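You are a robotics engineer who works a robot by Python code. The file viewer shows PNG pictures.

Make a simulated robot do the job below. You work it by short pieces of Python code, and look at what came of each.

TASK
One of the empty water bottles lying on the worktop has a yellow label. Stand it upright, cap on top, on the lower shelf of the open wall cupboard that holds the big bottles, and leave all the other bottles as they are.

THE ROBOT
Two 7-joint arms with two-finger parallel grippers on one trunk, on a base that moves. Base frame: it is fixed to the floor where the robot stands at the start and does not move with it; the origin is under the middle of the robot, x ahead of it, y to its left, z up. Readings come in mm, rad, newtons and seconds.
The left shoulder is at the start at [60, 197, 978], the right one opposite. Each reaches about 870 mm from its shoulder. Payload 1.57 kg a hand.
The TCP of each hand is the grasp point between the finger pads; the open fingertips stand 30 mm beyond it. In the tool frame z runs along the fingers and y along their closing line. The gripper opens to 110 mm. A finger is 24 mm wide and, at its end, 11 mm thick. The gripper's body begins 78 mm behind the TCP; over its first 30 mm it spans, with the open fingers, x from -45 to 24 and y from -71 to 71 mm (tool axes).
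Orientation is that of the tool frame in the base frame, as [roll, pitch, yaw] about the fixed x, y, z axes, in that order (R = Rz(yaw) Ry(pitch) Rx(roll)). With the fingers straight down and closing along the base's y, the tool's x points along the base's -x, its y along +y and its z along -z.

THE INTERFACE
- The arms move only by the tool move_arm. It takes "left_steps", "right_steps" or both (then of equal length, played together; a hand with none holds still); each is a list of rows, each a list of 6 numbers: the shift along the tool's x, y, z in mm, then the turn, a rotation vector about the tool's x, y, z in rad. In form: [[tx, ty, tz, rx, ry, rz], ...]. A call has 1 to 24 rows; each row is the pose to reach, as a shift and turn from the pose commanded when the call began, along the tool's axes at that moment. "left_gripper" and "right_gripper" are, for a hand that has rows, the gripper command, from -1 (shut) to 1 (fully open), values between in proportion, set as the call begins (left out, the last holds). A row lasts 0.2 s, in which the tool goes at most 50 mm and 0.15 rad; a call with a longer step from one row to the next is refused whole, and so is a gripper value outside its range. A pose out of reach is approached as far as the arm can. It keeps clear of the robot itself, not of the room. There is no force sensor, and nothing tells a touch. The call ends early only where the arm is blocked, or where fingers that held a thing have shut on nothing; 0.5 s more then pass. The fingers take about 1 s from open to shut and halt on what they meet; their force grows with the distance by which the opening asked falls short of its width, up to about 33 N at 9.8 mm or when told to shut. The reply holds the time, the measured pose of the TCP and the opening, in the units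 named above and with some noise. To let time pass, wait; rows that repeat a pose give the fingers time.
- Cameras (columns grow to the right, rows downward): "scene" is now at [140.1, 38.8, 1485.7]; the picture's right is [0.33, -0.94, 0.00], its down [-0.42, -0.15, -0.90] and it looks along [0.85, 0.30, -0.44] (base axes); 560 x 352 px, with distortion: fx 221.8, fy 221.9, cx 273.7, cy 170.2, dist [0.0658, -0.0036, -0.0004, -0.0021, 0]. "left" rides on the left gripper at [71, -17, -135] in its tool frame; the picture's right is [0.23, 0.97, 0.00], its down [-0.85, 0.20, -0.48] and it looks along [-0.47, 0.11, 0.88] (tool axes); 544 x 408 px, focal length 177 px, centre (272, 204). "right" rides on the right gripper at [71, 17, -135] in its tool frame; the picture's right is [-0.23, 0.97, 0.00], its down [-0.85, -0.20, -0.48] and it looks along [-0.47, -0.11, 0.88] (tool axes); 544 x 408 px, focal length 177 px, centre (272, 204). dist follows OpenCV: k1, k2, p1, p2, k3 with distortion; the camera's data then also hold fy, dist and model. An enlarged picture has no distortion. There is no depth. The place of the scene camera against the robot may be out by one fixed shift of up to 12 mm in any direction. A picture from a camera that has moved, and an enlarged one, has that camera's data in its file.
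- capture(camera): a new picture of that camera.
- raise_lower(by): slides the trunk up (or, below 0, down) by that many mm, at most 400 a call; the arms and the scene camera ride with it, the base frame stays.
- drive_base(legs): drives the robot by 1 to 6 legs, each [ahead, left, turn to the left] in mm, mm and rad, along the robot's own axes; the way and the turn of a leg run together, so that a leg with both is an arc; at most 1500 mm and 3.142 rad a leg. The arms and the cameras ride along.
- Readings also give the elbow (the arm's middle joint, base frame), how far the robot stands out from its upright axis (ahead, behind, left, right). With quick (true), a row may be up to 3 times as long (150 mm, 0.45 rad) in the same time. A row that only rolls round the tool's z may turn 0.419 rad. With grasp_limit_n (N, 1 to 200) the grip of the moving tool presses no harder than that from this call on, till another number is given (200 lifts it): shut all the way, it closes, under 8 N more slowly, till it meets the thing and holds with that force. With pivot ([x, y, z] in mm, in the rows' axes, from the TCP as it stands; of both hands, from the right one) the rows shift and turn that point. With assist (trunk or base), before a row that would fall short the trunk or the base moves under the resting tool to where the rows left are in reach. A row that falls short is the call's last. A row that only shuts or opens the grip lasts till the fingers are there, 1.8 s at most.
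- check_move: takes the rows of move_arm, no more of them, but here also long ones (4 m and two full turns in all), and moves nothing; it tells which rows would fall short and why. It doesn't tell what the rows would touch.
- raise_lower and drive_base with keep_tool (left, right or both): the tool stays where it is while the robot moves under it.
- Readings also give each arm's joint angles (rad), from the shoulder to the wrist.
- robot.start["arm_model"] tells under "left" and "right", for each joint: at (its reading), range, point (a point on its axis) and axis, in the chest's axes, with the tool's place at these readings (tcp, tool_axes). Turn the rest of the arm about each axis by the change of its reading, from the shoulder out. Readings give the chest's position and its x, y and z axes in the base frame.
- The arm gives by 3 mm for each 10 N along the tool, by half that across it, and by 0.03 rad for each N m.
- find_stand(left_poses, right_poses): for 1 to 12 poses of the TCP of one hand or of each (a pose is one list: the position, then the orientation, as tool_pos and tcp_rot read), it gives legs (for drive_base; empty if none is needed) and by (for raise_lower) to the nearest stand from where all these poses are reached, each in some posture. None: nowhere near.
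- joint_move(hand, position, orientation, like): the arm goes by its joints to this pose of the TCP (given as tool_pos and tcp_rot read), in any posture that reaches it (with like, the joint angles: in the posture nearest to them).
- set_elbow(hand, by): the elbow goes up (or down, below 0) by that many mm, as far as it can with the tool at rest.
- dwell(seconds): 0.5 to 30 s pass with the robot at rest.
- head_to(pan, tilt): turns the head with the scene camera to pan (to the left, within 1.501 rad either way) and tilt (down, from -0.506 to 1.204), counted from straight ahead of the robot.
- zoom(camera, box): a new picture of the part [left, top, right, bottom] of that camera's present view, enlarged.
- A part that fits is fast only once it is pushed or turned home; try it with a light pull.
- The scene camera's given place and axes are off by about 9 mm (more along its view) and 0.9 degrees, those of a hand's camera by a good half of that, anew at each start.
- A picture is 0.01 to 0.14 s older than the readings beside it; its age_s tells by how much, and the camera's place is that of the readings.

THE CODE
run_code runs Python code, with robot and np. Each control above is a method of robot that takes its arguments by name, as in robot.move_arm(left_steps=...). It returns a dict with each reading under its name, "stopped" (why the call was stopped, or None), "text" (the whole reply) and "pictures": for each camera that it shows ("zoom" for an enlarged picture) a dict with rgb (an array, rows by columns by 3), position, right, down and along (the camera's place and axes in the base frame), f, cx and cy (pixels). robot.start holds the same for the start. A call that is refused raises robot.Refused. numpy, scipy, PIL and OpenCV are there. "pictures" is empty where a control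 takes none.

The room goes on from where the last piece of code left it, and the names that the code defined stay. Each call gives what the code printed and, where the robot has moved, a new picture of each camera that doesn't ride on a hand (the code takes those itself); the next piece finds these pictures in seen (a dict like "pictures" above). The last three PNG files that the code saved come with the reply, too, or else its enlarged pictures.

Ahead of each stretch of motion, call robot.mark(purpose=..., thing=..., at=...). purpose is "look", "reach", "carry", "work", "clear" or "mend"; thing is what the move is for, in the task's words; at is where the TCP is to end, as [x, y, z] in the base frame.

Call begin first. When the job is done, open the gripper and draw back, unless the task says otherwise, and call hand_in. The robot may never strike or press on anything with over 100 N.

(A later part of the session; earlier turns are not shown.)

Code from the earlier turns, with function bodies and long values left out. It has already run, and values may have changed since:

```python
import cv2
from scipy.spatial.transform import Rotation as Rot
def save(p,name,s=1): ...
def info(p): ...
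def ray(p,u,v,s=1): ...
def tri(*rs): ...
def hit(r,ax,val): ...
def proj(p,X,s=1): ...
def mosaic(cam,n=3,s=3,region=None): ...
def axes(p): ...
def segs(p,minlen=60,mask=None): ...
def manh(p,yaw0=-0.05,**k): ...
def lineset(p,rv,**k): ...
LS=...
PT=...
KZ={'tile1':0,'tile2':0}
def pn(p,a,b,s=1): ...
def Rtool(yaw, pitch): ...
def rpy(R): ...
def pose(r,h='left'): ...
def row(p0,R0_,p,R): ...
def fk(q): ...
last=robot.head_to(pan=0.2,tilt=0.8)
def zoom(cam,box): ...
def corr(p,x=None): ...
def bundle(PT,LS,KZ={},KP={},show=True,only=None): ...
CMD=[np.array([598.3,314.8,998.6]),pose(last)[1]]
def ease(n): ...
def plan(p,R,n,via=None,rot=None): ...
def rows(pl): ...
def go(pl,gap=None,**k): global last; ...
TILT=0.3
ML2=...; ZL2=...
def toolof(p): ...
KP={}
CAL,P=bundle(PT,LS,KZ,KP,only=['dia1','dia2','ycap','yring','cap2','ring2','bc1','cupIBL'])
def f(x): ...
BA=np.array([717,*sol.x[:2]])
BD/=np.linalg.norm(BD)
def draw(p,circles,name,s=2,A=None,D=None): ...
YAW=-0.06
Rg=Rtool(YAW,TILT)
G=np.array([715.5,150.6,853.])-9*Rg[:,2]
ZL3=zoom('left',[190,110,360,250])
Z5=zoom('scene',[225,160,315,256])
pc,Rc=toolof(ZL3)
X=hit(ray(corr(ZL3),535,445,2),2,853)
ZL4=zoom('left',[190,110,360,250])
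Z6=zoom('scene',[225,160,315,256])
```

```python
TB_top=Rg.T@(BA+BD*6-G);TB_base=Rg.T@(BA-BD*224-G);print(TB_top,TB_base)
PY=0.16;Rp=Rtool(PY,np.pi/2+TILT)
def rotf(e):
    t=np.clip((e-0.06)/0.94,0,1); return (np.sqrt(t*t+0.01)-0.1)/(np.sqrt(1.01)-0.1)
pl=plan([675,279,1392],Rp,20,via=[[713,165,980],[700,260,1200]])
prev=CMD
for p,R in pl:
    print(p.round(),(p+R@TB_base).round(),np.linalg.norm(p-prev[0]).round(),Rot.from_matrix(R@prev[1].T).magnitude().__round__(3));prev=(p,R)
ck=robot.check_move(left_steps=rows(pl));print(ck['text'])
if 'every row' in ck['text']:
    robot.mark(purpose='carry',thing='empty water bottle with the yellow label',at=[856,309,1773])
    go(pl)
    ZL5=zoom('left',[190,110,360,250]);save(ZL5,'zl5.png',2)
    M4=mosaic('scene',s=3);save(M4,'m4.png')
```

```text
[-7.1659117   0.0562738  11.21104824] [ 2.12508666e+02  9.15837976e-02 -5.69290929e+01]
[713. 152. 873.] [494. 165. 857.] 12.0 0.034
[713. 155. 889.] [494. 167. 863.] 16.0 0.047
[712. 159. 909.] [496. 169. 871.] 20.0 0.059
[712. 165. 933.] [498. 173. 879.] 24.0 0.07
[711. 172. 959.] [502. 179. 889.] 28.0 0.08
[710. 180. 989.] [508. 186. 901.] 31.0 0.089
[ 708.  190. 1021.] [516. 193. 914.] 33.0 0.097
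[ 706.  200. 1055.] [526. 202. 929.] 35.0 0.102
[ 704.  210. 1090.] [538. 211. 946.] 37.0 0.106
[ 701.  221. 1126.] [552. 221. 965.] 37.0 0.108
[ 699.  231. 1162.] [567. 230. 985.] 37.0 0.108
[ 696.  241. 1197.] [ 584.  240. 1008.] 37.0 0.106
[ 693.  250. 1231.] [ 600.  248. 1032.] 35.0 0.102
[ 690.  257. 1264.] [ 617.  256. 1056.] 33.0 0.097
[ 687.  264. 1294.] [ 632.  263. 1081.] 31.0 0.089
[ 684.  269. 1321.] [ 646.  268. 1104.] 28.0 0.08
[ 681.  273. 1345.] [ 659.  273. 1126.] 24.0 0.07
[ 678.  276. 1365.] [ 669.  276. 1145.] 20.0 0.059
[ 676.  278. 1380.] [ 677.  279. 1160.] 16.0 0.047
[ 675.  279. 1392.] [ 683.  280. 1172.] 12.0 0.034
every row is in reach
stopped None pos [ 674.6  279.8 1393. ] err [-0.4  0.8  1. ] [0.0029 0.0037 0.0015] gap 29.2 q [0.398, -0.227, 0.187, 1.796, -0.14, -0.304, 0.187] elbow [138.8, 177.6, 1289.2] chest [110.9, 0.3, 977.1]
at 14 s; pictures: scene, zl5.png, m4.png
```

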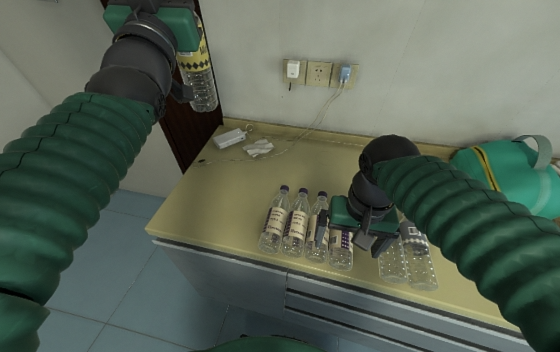

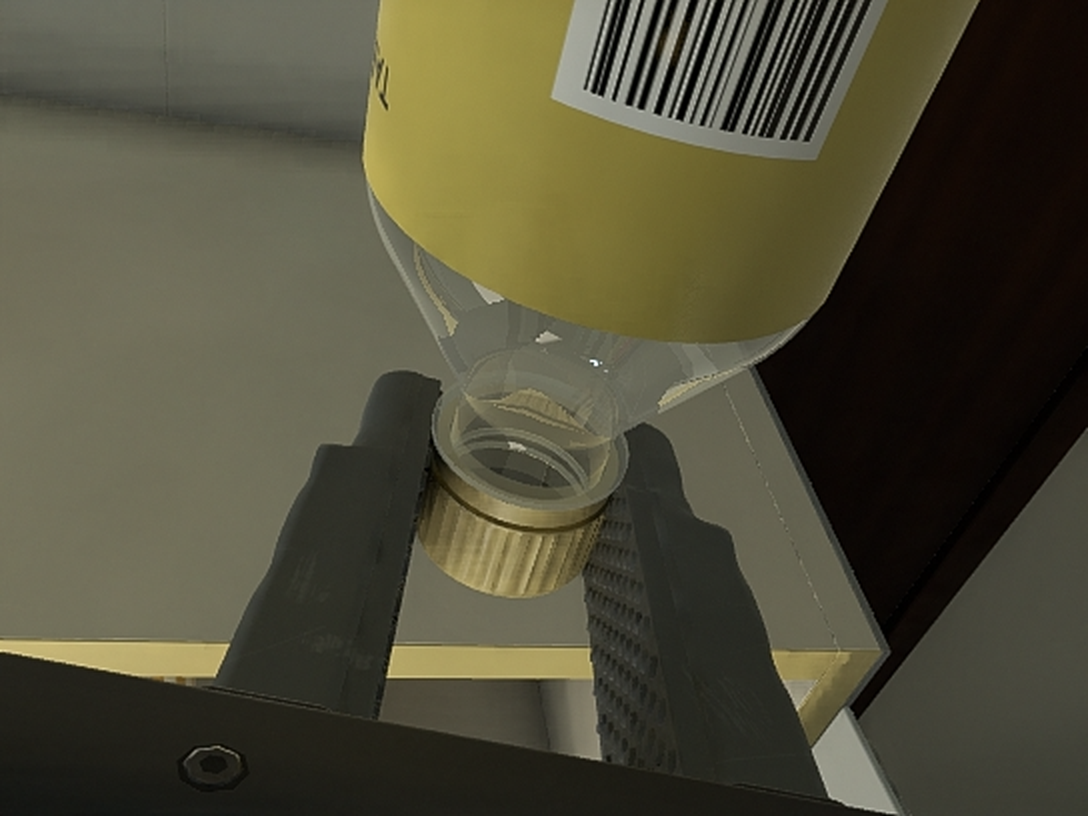

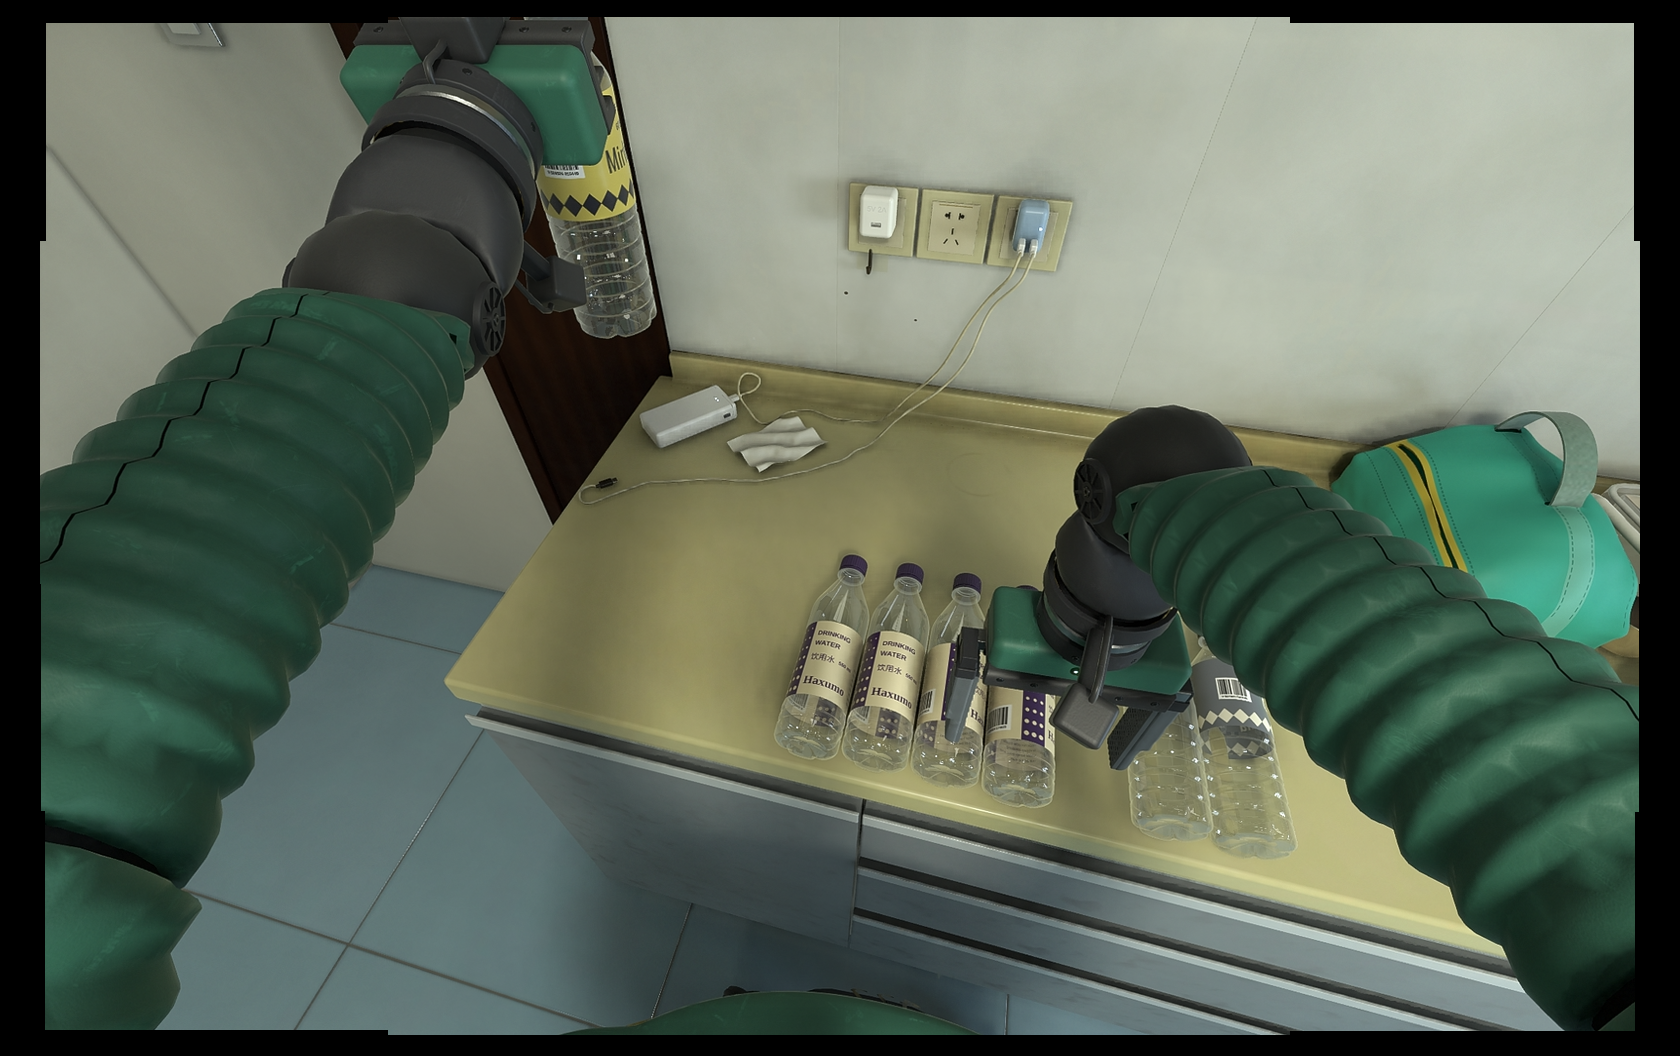

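```python
ML3=mosaic('left',s=2.5);save(ML3,'ml3.png')
PT['cupBL'].append((ZL5,839,651,2));PT['cupIBL'].append((ZL5,815,681,2))
CAL,P=bundle(PT,LS,KZ,KP,only=['cupBL','cupIBL','cupIBR','cupBR','shelfFrontL','bigcapL','dia1'])
p,R=pose(last)
Z7=zoom('scene',[150,20,260,125])
draw(Z7,[(0,22),(10,31.3),(100,31.3)],'a.png',A=p+R@TB_base,D=R@(TB_top-TB_base)/230)
print(last['stands out'],last['trunk travel left (down, up)'])
```

```text
scene [-0.37  0.17  0.98] [-1.7 -3.1 -9.8] [3.3 1.6 1.1]
left [-0.44  0.16 -0.06] [ 2.1  0.4 -8.3] [0.7 0.7 1.1]
right [ 0.38 -0.04  0.44] [-1.9 -1.1  6.9] [2.8 1.4 3.5]
yaw -3.265939190674462 shift [-1.4  5.3 -0.8]
cupBL [ 767.7  431.9 1534.7] +- [2.  1.8 1.7] [1.8, 0.9, 1.5, 1.9]
cupIBL [ 766.8  430.8 1551.3] +- [1.9 1.7 1.7] [1.3, 1.1, 0.4, 0.5]
cupIBR [ 7.466e+02 -8.000e-01  1.551e+03] +- [10.9  1.2  1.7] [0.1, 0.7, 0.5]
cupBR [ 7.460e+02 -9.000e-01  1.534e+03] +- [10.4  1.2  1.5] [0.4, 0.4, 0.5]
shelfFrontL [ 799.4  428.  1857.3] +- [13.3  8.7  6.7] [0.5, 0.4]
bigcapL [ 871.4  161.7 1840.4] +- [23.5  4.6  9.9] [0.3, 0.2]
dia1 [598.1 158.2 884.7] +- [0.9 0.7 1.6] [0.3, 0.9, 1.2, 1.0]
[598.0, 304.0, 324.0, 274.0] [-473.0, 517.0]
at 14 s; pictures: ml3.png, a.png
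```

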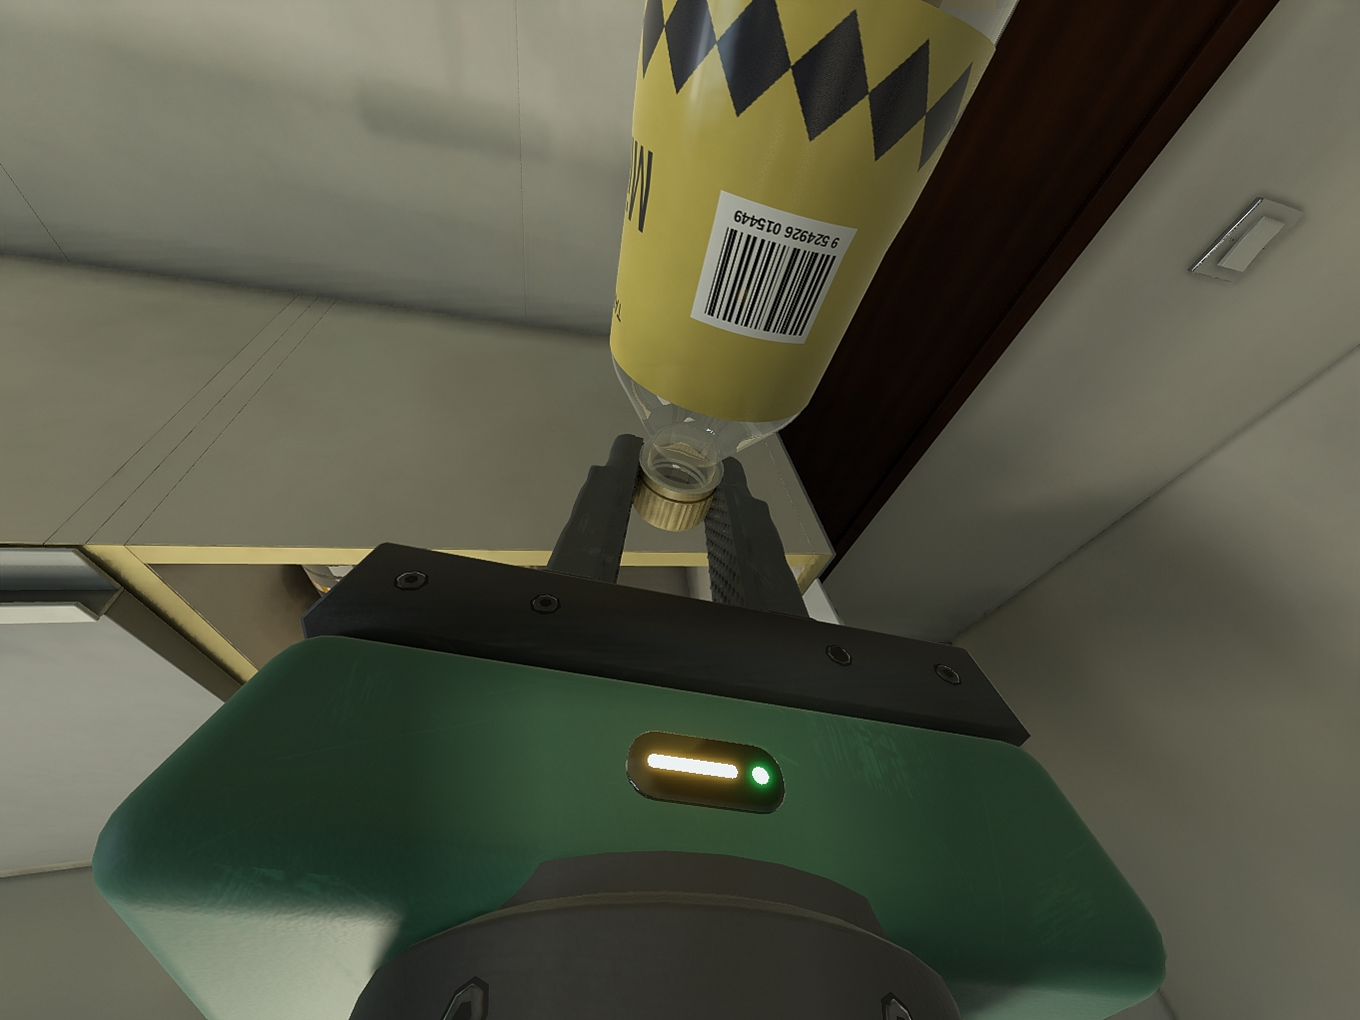

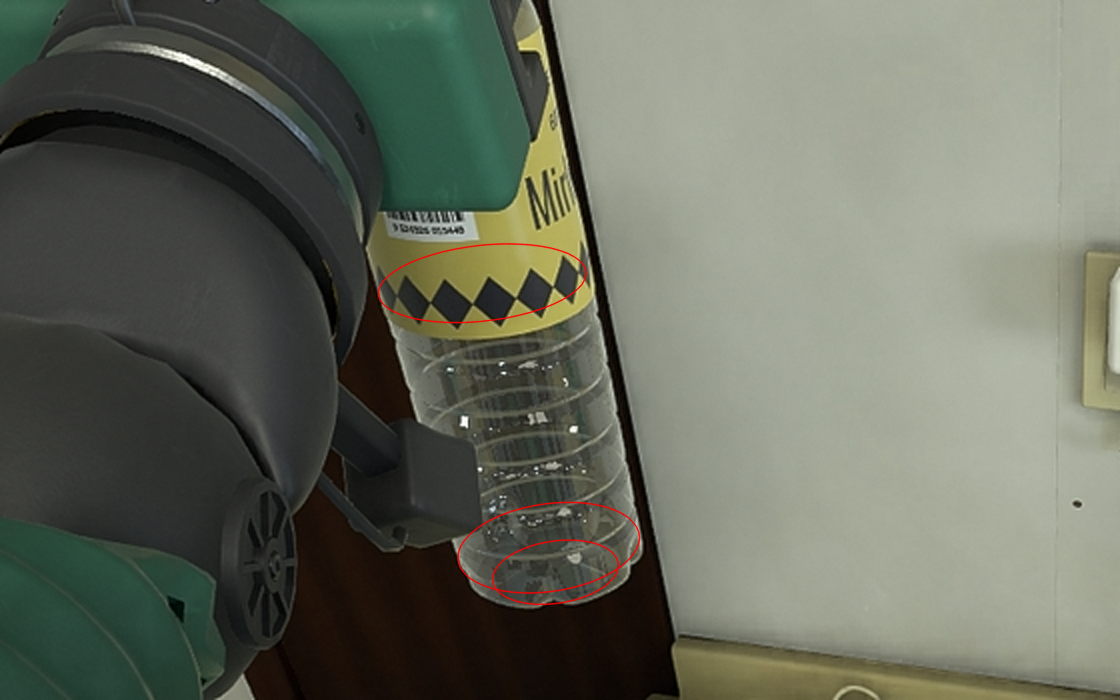

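```python
PT['cupBR'].append((ML3,125,545,1));PT['cupIBR'].append((ML3,145,563,1))
robot.mark(purpose='carry',thing='empty water bottle with the yellow label',at=[856,309,1773])
last=robot.raise_lower(by=400);print(last['text'])
pA=pose(last)
if last['stopped'] is None:
    robot.mark(purpose='look',thing='lower shelf of the open wall cupboard',at=pA[0].tolist())
    last=robot.head_to(pan=0.3,tilt=0.35);print(last['left_tool_pos'],last['chest position'],last['chest axes'])
    M5=mosaic('scene',s=3);save(M5,'m5.png');ML4=mosaic('left',s=2.5);save(ML4,'ml4.png');print(info(M5))
```

```text
clock: 19.8
left_tool_pos: [675.5, 279.9, 1791.1]
left_tcp_rot: [0.014, 1.276, 0.172]
left_finger_gap: 29.2
left_joint angles: [0.405, -0.225, 0.19, 1.796, -0.148, -0.305, 0.195]
left_elbow: [139.7, 175.2, 1686.0]
right_tool_pos: [482.2, -87.0, 1397.0]
right_tcp_rot: [-3.141, -0.003, 3.14]
right_finger_gap: 110.0
right_joint angles: [-0.187, -0.045, 0.15, 1.885, 0.007, 1.304, 0.335]
right_elbow: [192.5, -187.4, 1688.6]
trunk travel left (down, up): [-873.0, 117.0]
robot x, y, heading: [110.9, -4.5, 0.0]
stands out: [600.0, 304.0, 325.0, 275.0]
chest position: [113.2, 1.0, 1376.2]
chest axes: [[1.0, 0.0, -0.0014], [0.0, 1.0, -0.0004], [0.0014, 0.0004, 1.0]]
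head pan, tilt: [0.199, 0.798]
[675.6, 280.1, 1793.3] [113.1, 0.9, 1376.2] [[1.0, 0.0, -0.0013], [0.0, 1.0, -0.0004], [0.0013, 0.0004, 1.0]]
{'position': [254.5, 35.2, 1897.5], 'right': [0.296, -0.9552, 0.0], 'down': [-0.3298, -0.1022, -0.9385], 'along': [0.8965, 0.2778, -0.3453], 'f': 665.4000000000001, 'cx': 821.0999999999999, 'cy': 510.59999999999997, 'cam': 'scene'}
at 21 s; pictures: scene, m5.png, ml4.png
```

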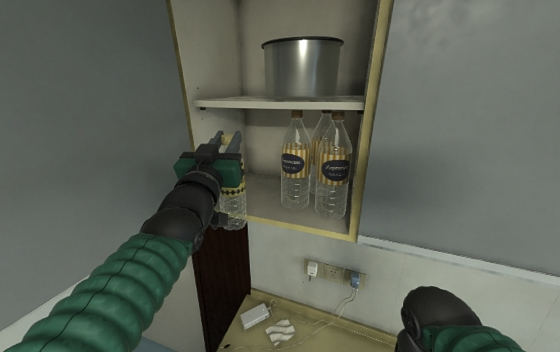

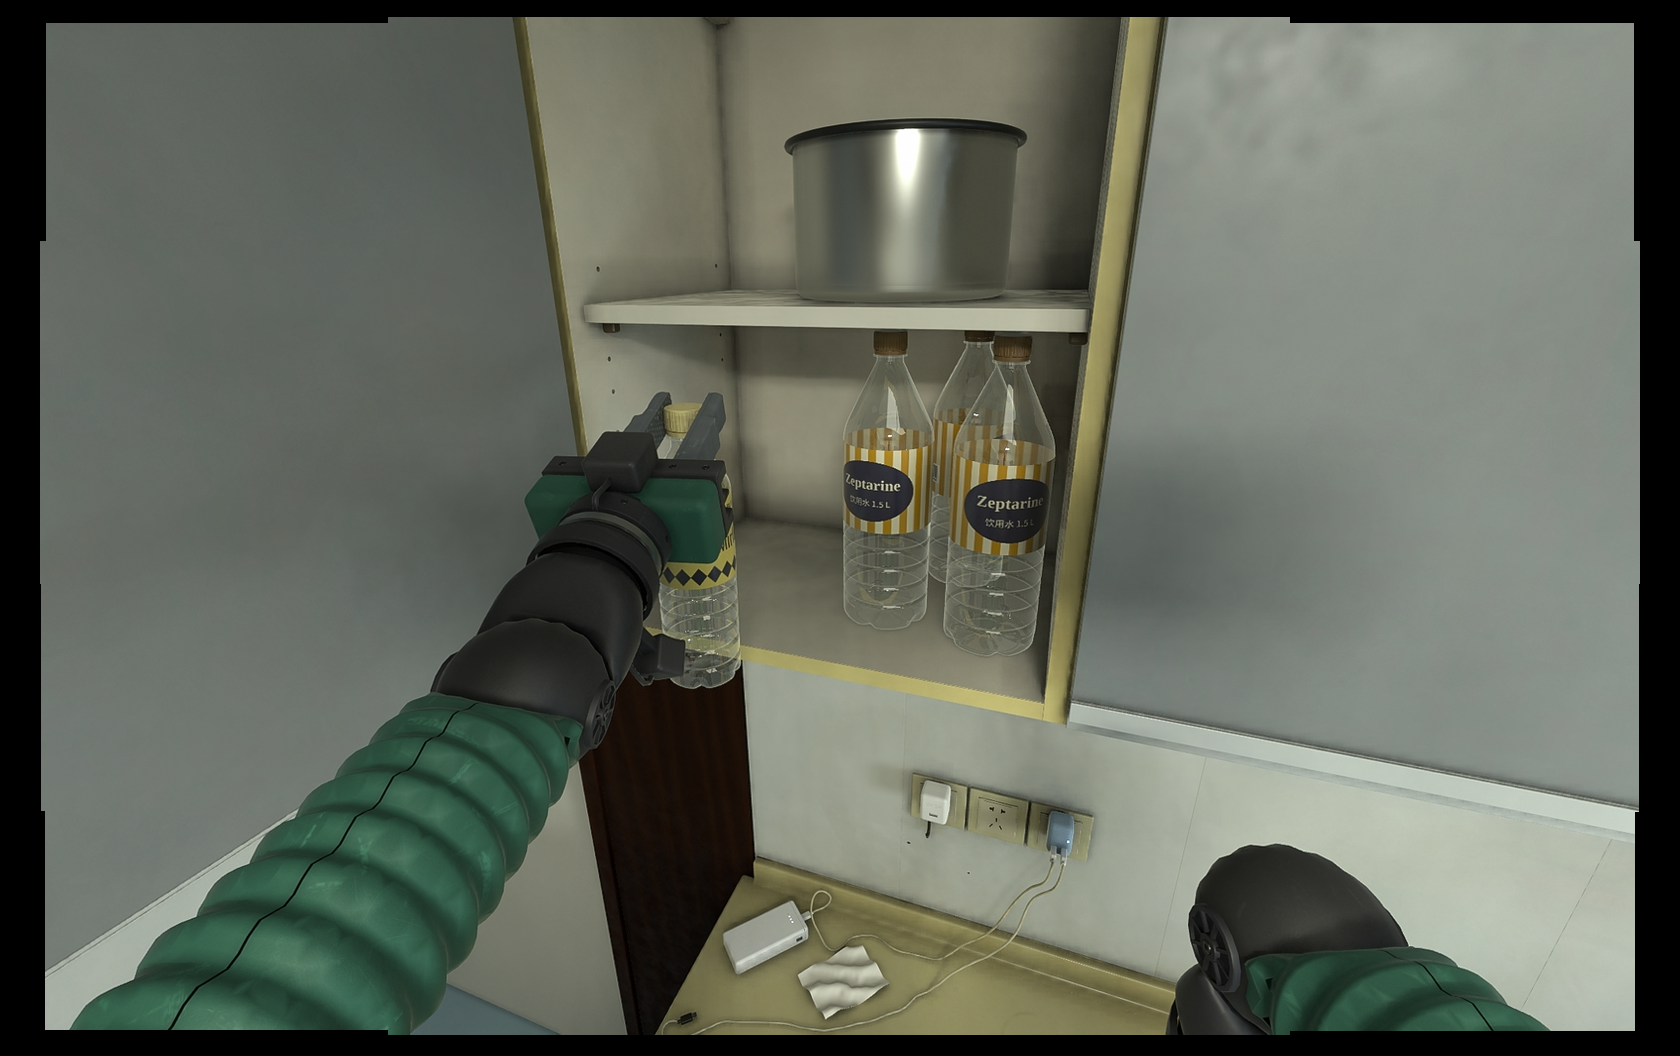

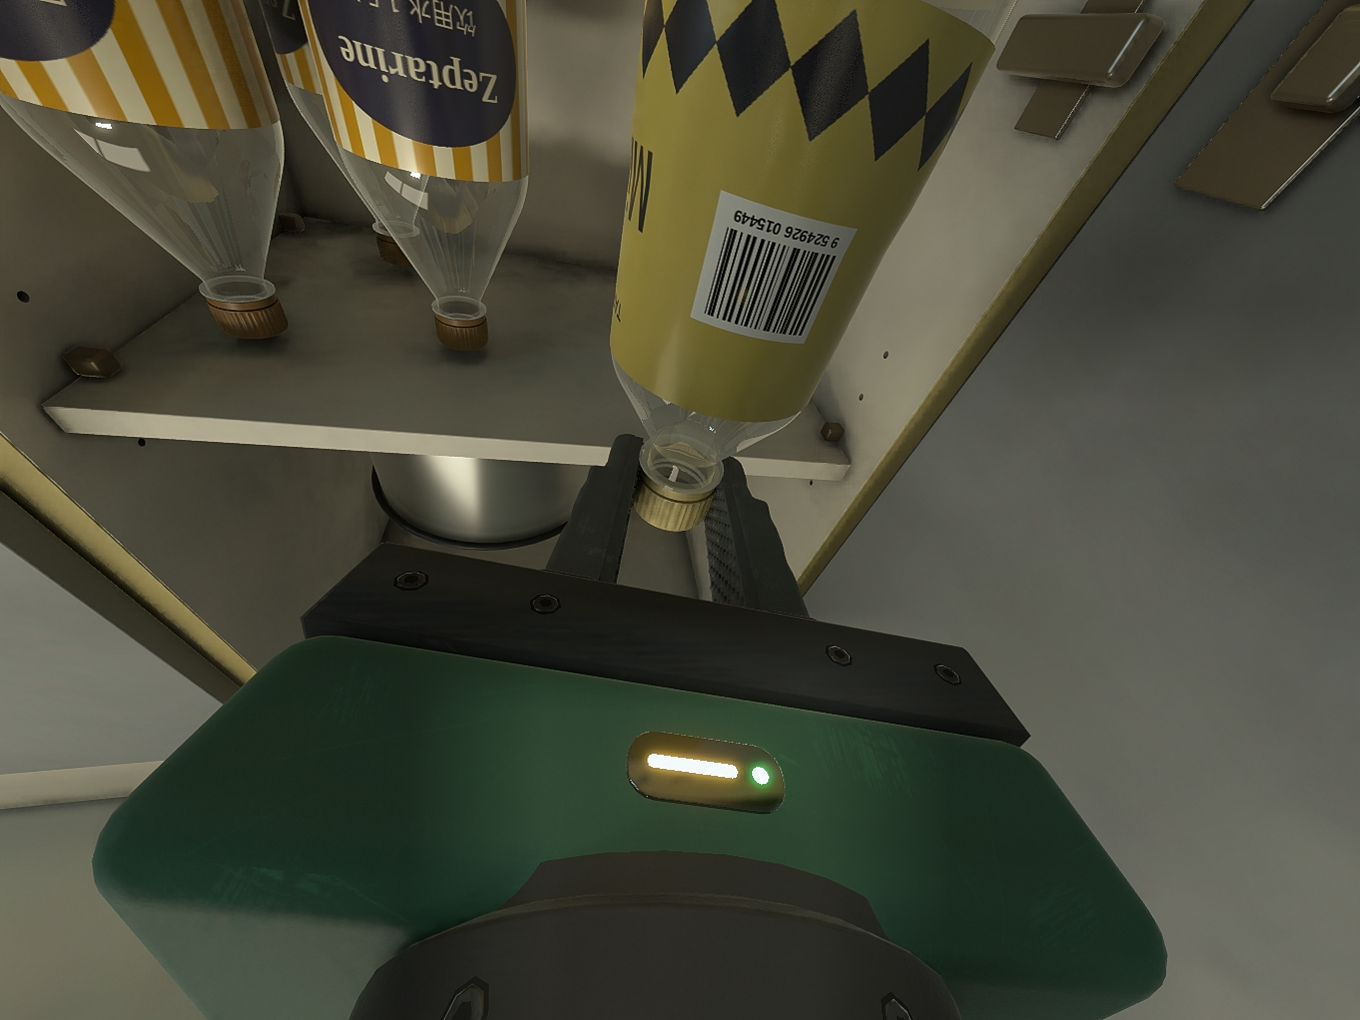

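```python
Z8=zoom('scene',[205,150,300,235]);Z9=zoom('scene',[300,200,380,250])
PT['hole1']+=[(M5,598,269,1),(ML4,811,482,1)];PT['hole2']+=[(M5,609,359,1),(ML4,861,397,1)];PT['hole3']+=[(M5,613,391.5,1),(ML4,885,354,1)]
PT['bigcapL']+=[(M5,890,343,1),(ML4,461,331,1)];PT['bigcapR']+=[(M5,1012,349,1),(ML4,247,316,1)]
PT['cupIBR'].append((M5,1044,702,1));PT['cupBR'].append((M5,1042,719,1));PT['sockTL'].append((M5,912,774,1))
CAL,P=bundle(PT,LS,KZ,KP,only=['cupBL','cupIBL','cupIBR','cupBR','shelfFrontL','bigcapL','bigcapR','hole1','hole2','hole3','dia1','sockTL'])
p,R=toolof(ML4);print(p,'base',p+R@TB_base,'axis',R@(TB_top-TB_base)/230)
draw(Z8,[(0,24),(10,31.3),(100,31.3)],'a.png',A=p+R@TB_base,D=R@(TB_top-TB_base)/230);save(Z9,'z9.png',2)
print(proj(corr(Z9),P['cupIBR'],2),proj(corr(Z9),P['cupBR'],2))
# bottle axis in the hand, from the hand camera's outline
c=corr(ML4)
rs=[ray(c,*uv) for uv in[(645,2),(611,340),(994,44),(816,383)]]
print([round(float(abs((o-(p+R@TB_base))@np.cross(R@(TB_top-TB_base),e))/np.linalg.norm(np.cross(R@(TB_top-TB_base),e))),1) for o,e in rs])
```

```text
scene [-0.43  0.23  0.98] [-2.9 -2.1 -9.7] [3.2 1.3 0.6]
left [-0.31  0.13 -0.03] [ 2.   0.6 -9.4] [0.7 0.6 0.6]
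right [ 0.43 -0.1   0.46] [-2.7 -1.4  4.6] [3.  1.4 3.2]
yaw -3.301021134710039 shift [-1.3  4.8  1.4]
cupBL [ 768.9  432.8 1535.3] +- [1.6 1.4 0.9] [2.0, 1.1, 1.4, 1.6]
cupIBL [ 767.9  431.6 1552. ] +- [1.6 1.3 0.9] [1.5, 1.0, 0.3, 0.5]
cupIBR [ 7.437e+02 -5.000e-01  1.552e+03] +- [1.1 0.8 0.7] [0.7, 0.3, 0.7, 1.8, 3.0]
cupBR [ 7.435e+02 -6.000e-01  1.535e+03] +- [1.  0.8 0.7] [0.7, 0.2, 0.9, 1.6, 2.7]
hole1 [ 820.1  431.5 1899.4] +- [1.9 1.4 1.1] [0.2, 0.1, 0.7, 1.5]
hole2 [ 819.8  431.3 1816.5] +- [2.  1.5 0.9] [0.6, 0.3, 0.3, 1.7]
hole3 [ 820.6  431.7 1784.4] +- [2.1 1.6 0.9] [0.0, 0.6, 0.0, 0.9]
shelfFrontL [ 799.1  427.6 1857.4] +- [13.2  8.6  6.5] [0.5, 0.4]
bigcapL [ 857.2  159.6 1834.4] +- [3.7 1.1 1.7] [1.2, 1.3, 3.0, 5.2]
bigcapR [ 837.5   51.8 1835.1] +- [1.7 0.9 1.1] [0.5, 1.0, 5.7, 2.4]
dia1 [597.1 158.  885.8] +- [0.7 0.7 1.2] [0.4, 1.0, 1.4, 1.1]
sockTL [1077.3  151.2 1148.6] +- [4.5 1.3 2.4] [1.6, 1.5, 1.5, 1.2]
[ 674.04036875  280.121995   1792.26756286] base [ 681.26690752  281.94775143 1572.39190091] axis [ 0.00562831 -0.00177149  0.99998259]
[682.38161244 494.03095471] [673.36780663 573.13675316]
[32.0, 31.1, 30.1, 28.7]
at 21 s; pictures: a.png, z9.png
```

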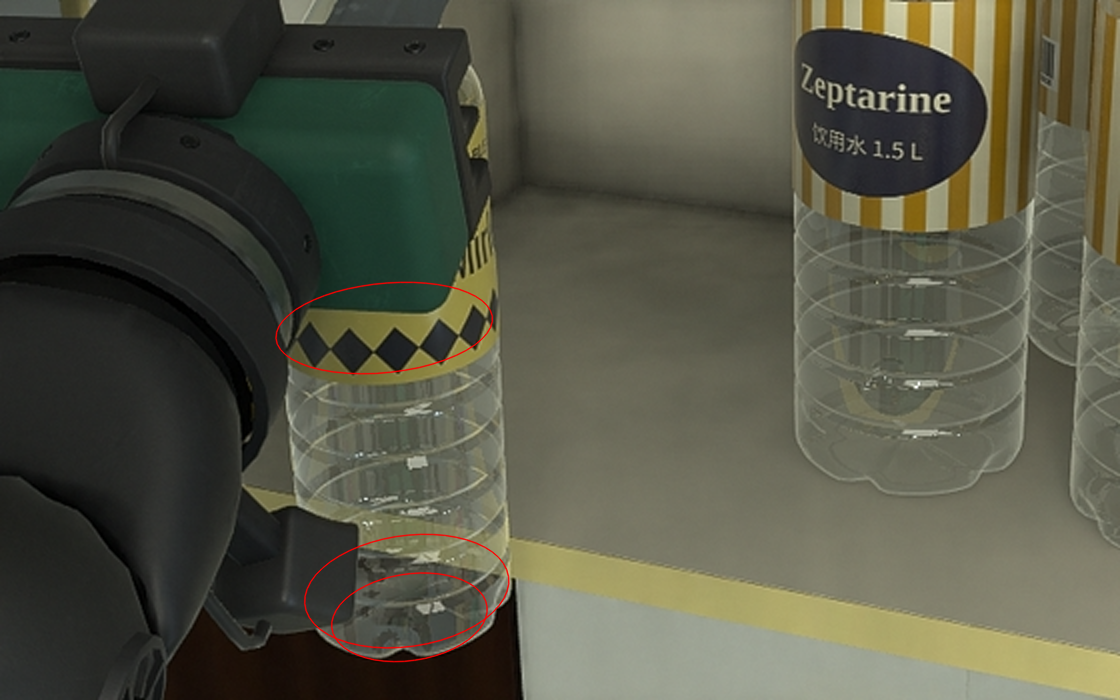

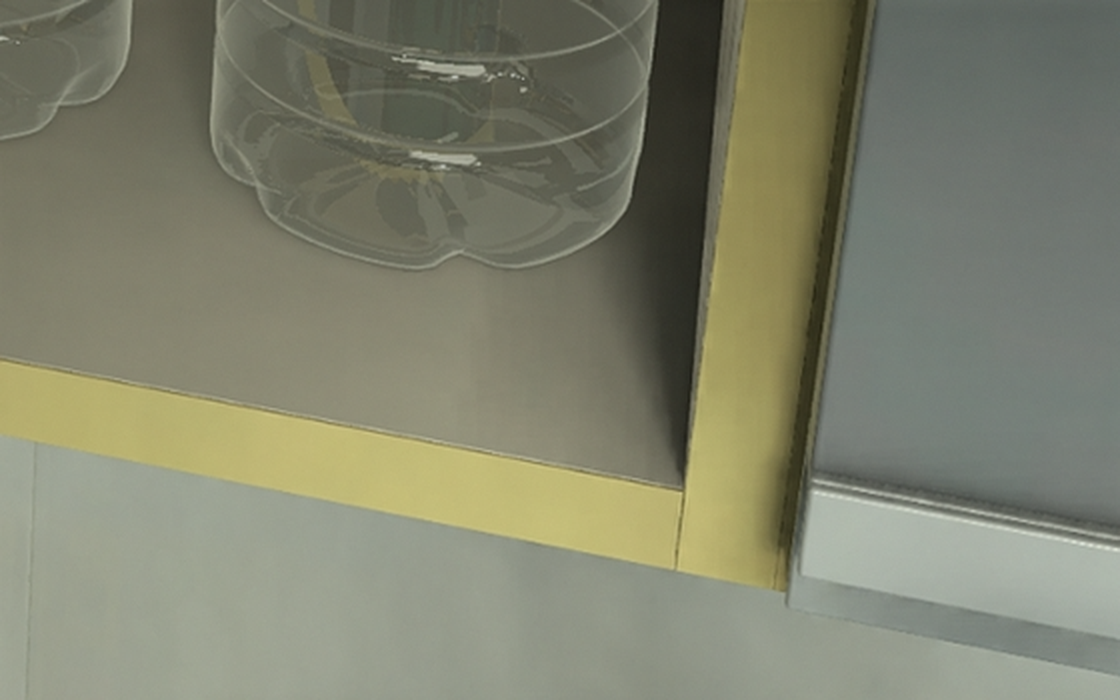

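```python
CMD[0]=np.array([675,279,1791.])
pl=plan([846,307,1777],Rp,9,via=[[800,299.5,1793],[846,307,1795]])
ck=robot.check_move(left_steps=rows(pl));print(ck['text'],[p.round().tolist() for p,_ in pl])
if 'every row' in ck['text']:
    robot.mark(purpose='carry',thing='empty water bottle with the yellow label',at=[846,307,1771])
    go(pl)
    Z10=zoom('scene',[225,165,300,215]);ZL6=zoom('left',[190,110,360,250])
    p,R=toolof(ZL6);print(p,'base',p+R@TB_base,'axis',R@(TB_top-TB_base)/230)
    draw(Z10,[(0,24)],'a.png',A=p+R@TB_base,D=R@(TB_top-TB_base)/230);save(ZL6,'zl6.png',2)
```

```text
every row is in reach [[685.0, 281.0, 1791.0], [702.0, 283.0, 1791.0], [724.0, 287.0, 1792.0], [750.0, 291.0, 1792.0], [777.0, 296.0, 1792.0], [802.0, 300.0, 1792.0], [824.0, 303.0, 1790.0], [841.0, 306.0, 1785.0], [846.0, 307.0, 1777.0]]
stopped None pos [ 845.6  307.  1778.2] err [-0.4  0.   1.2] [ 0.0034  0.0048 -0.0014] gap 29.2 q [0.314, 0.358, 0.222, 1.164, 0.122, -0.244, -0.213] elbow [307.4, 230.9, 1658.2] chest [114.0, 1.5, 1377.0]
[ 844.83933538  307.90928624 1779.66941795] base [ 852.28104736  309.73413104 1559.80092582] axis [ 0.00465049 -0.00177204  0.99998762]
at 24 s; pictures: scene, a.png, zl6.png
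```

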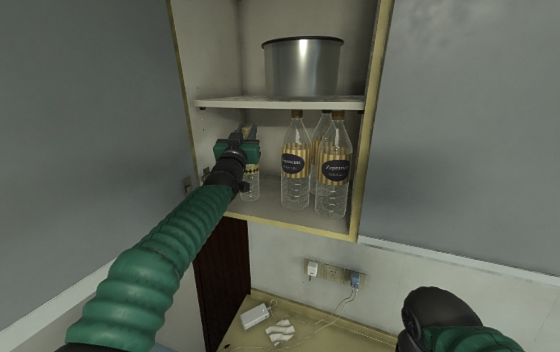

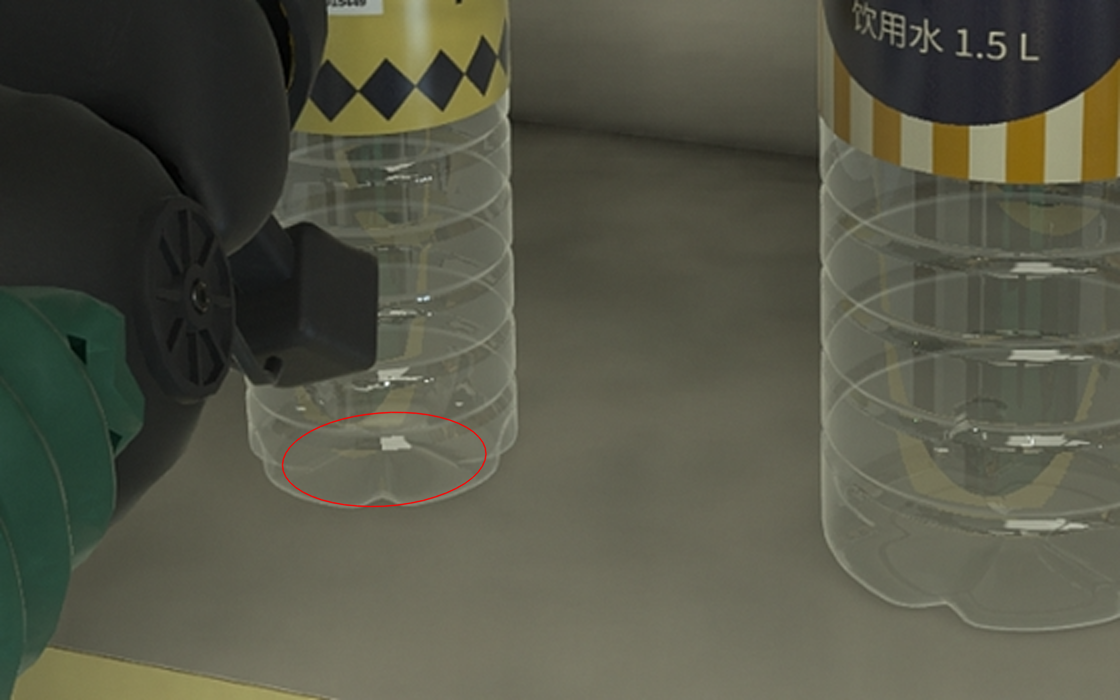

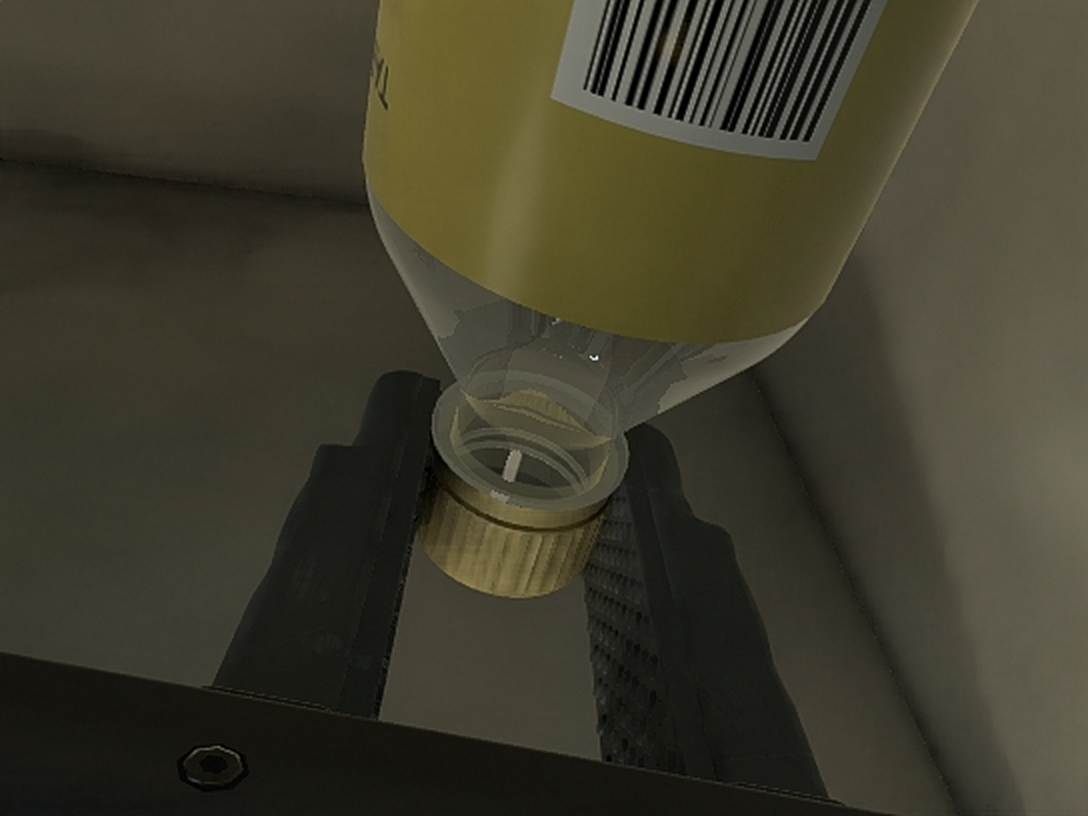

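```python
go(plan([846,307,1769],Rp,3))
Z11=zoom('scene',[225,165,300,215]);ZL7=zoom('left',[190,110,360,250])
def shift(a,b,box):
    l,t,r_,bt=box;A=cv2.resize(a['rgb'],None,fx=4,fy=4,interpolation=cv2.INTER_CUBIC);B=cv2.resize(b['rgb'],None,fx=4,fy=4,interpolation=cv2.INTER_CUBIC)
    m=cv2.matchTemplate(B,A[2*t:2*bt,2*l:2*r_],cv2.TM_CCOEFF_NORMED);_,mx,_,loc=cv2.minMaxLoc(m);return (loc[0]/2-l,loc[1]/2-t,round(mx,2))
print('label',shift(Z10,Z11,(350,30,515,135)),'base',shift(Z10,Z11,(260,455,505,520)),'cam',shift(Z10,Z11,(260,215,385,390)),'wrist',shift(Z10,Z11,(150,200,235,400)),'big',shift(Z10,Z11,(830,10,1100,200)))
print('px per 8mm',proj(corr(Z10),[825,295,1660],2)-proj(corr(Z10),[825,295,1668],2),proj(corr(Z10),[830,298,1551],2)-proj(corr(Z10),[830,298,1559],2))
print('in hand',shift(ZL6,ZL7,(540,30,860,175)),shift(ZL6,ZL7,(440,500,590,605)))
save(Z11,'z11.png',2)
```

```text
stopped None pos [ 844.4  308.4 1770.8] err [-1.6  1.4  1.8] [0.0037 0.0029 0.0016] gap 29.2 q [0.321, 0.354, 0.23, 1.194, 0.11, -0.272, -0.202] elbow [307.1, 233.4, 1660.1] chest [112.4, 0.0, 1377.4]
label (0.0, 29.0, 0.99) base (0.0, 25.0, 0.95) cam (1.0, 34.5, 0.93) wrist (4.0, 47.0, 0.92) big (0.0, 0.5, 1.0)
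px per 8mm [ 1.97306492 34.54556678] [ 1.76782351 30.72921266]
in hand (0.0, 1.0, 1.0) (0.0, 0.0, 0.99)
at 25 s; pictures: scene, z11.png
```

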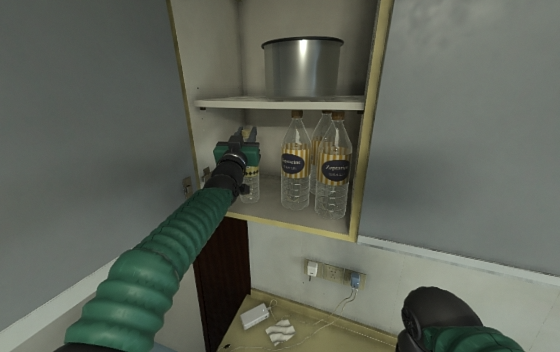

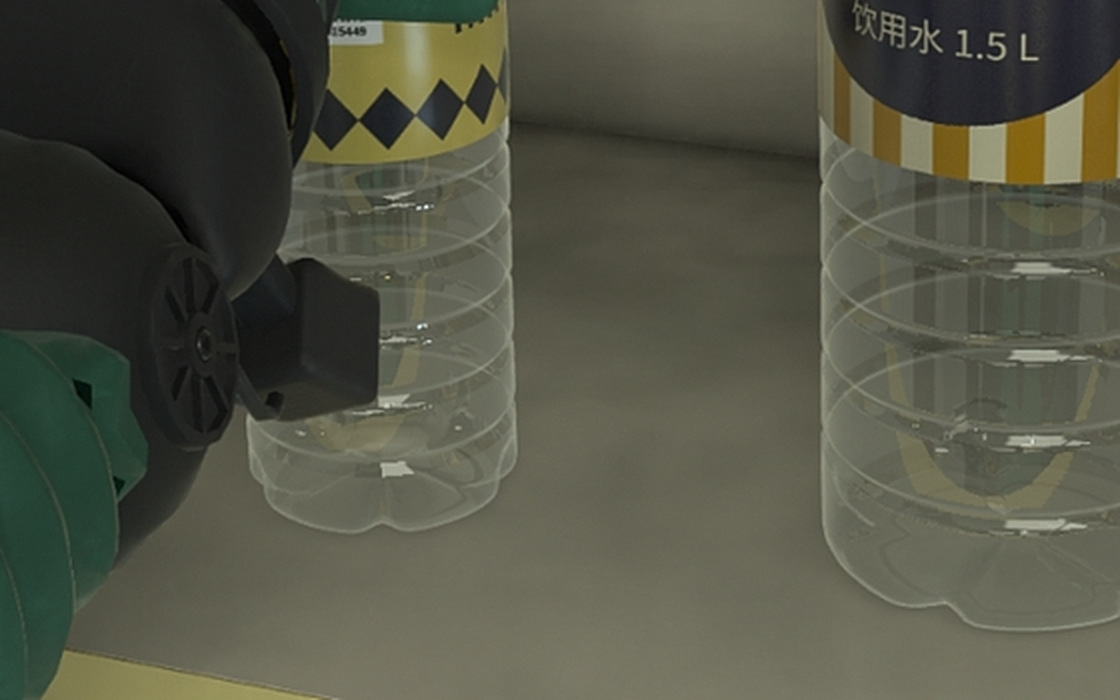

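```python
robot.mark(purpose='clear',thing='empty water bottle with the yellow label',at=[675,279,1755])
go([(CMD[0],CMD[1])],gap=76)
Z12=zoom('scene',[225,165,300,215]);ZL8=zoom('left',[190,110,360,250])
print('label',shift(Z11,Z12,(350,60,515,165)),'base',shift(Z11,Z12,(260,480,505,545)))
save(Z12,'z12.png',2);save(ZL8,'zl8.png',2)
```

```text
stopped None pos [ 843.7  305.6 1771.4] err [-2.3 -1.4  2.4] [-0.0051  0.0025  0.0003] gap 76.5 q [0.316, 0.351, 0.225, 1.199, 0.122, -0.276, -0.204] elbow [307.8, 234.4, 1659.8] chest [112.9, 0.0, 1377.3]
label (-6.5, -1.0, 0.98) base (-2.0, 0.5, 0.95)
at 26 s; pictures: scene, z12.png, zl8.png
```

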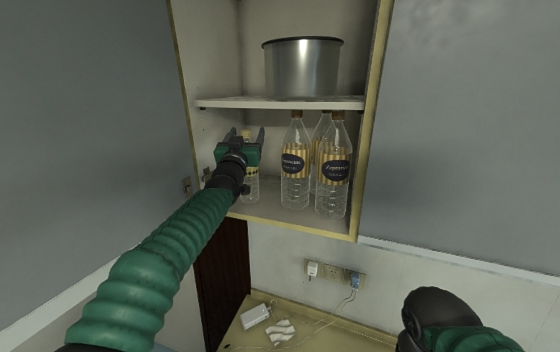

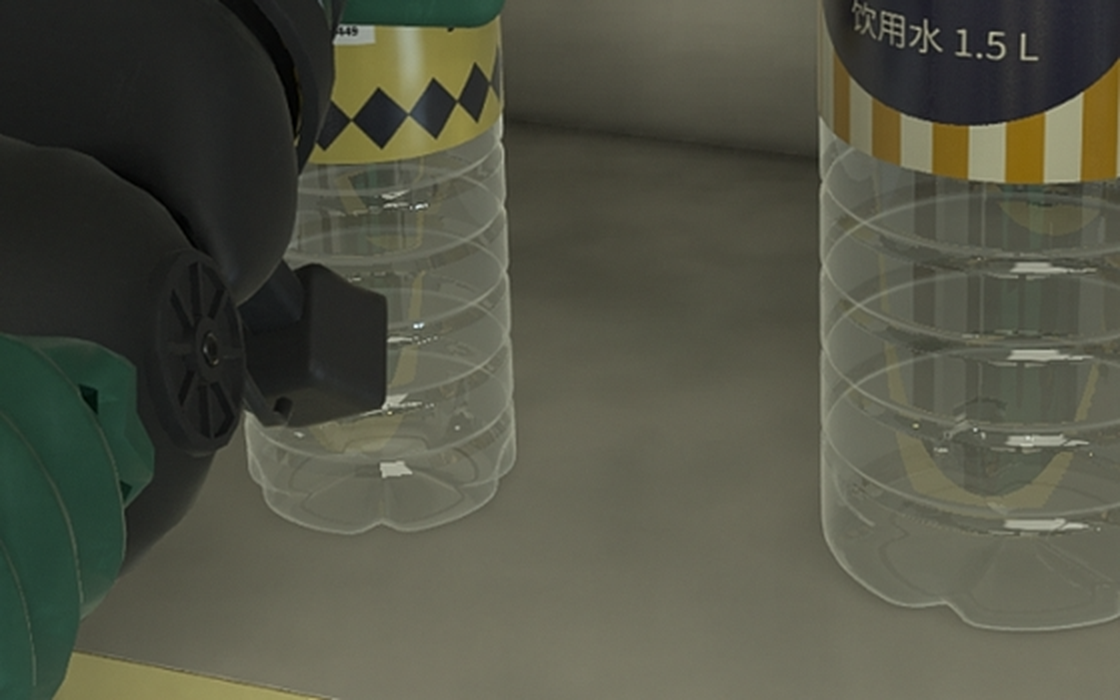

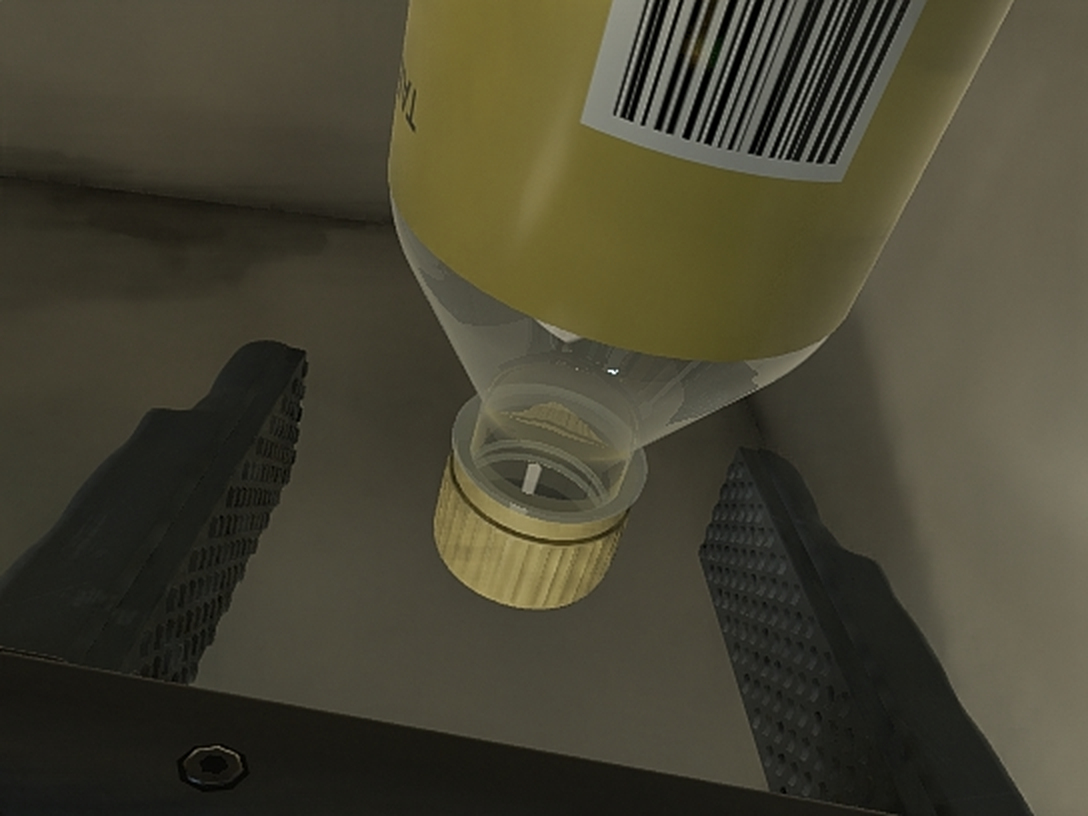

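```python
robot.mark(purpose='clear',thing='empty water bottle with the yellow label',at=[675,279,1725])
pl=plan([675,279,1725],Rp,7)
ck=robot.check_move(left_steps=rows(pl));print(ck['text'])
if 'every row' in ck['text']:
    go(pl,gap=110)
    Z13=zoom('scene',[190,95,380,245]);save(Z13,'z13.png',2)
    Z14=zoom('scene',[225,165,300,215]);print('base',shift(Z12,Z14,(260,480,505,545)),'big',shift(Z12,Z14,(830,10,1100,200)))
    save(robot.capture(camera='left')['pictures']['left'],'lend.png',2)
    save(robot.capture(camera='right')['pictures']['right'],'rend.png',2)
```

```text
every row is in reach
stopped None pos [ 672.5  278.1 1726.8] err [-2.5 -0.9  1.8] [0.0034 0.0048 0.0006] gap 109.9 q [0.41, -0.234, 0.208, 2.014, -0.065, -0.511, 0.112] elbow [139.6, 172.7, 1688.1] chest [111.9, -0.2, 1377.3]
base (-245.5, 89.0, 0.33) big (-0.5, 0.5, 0.99)
at 28 s; pictures: scene, z13.png, lend.png, rend.png
```

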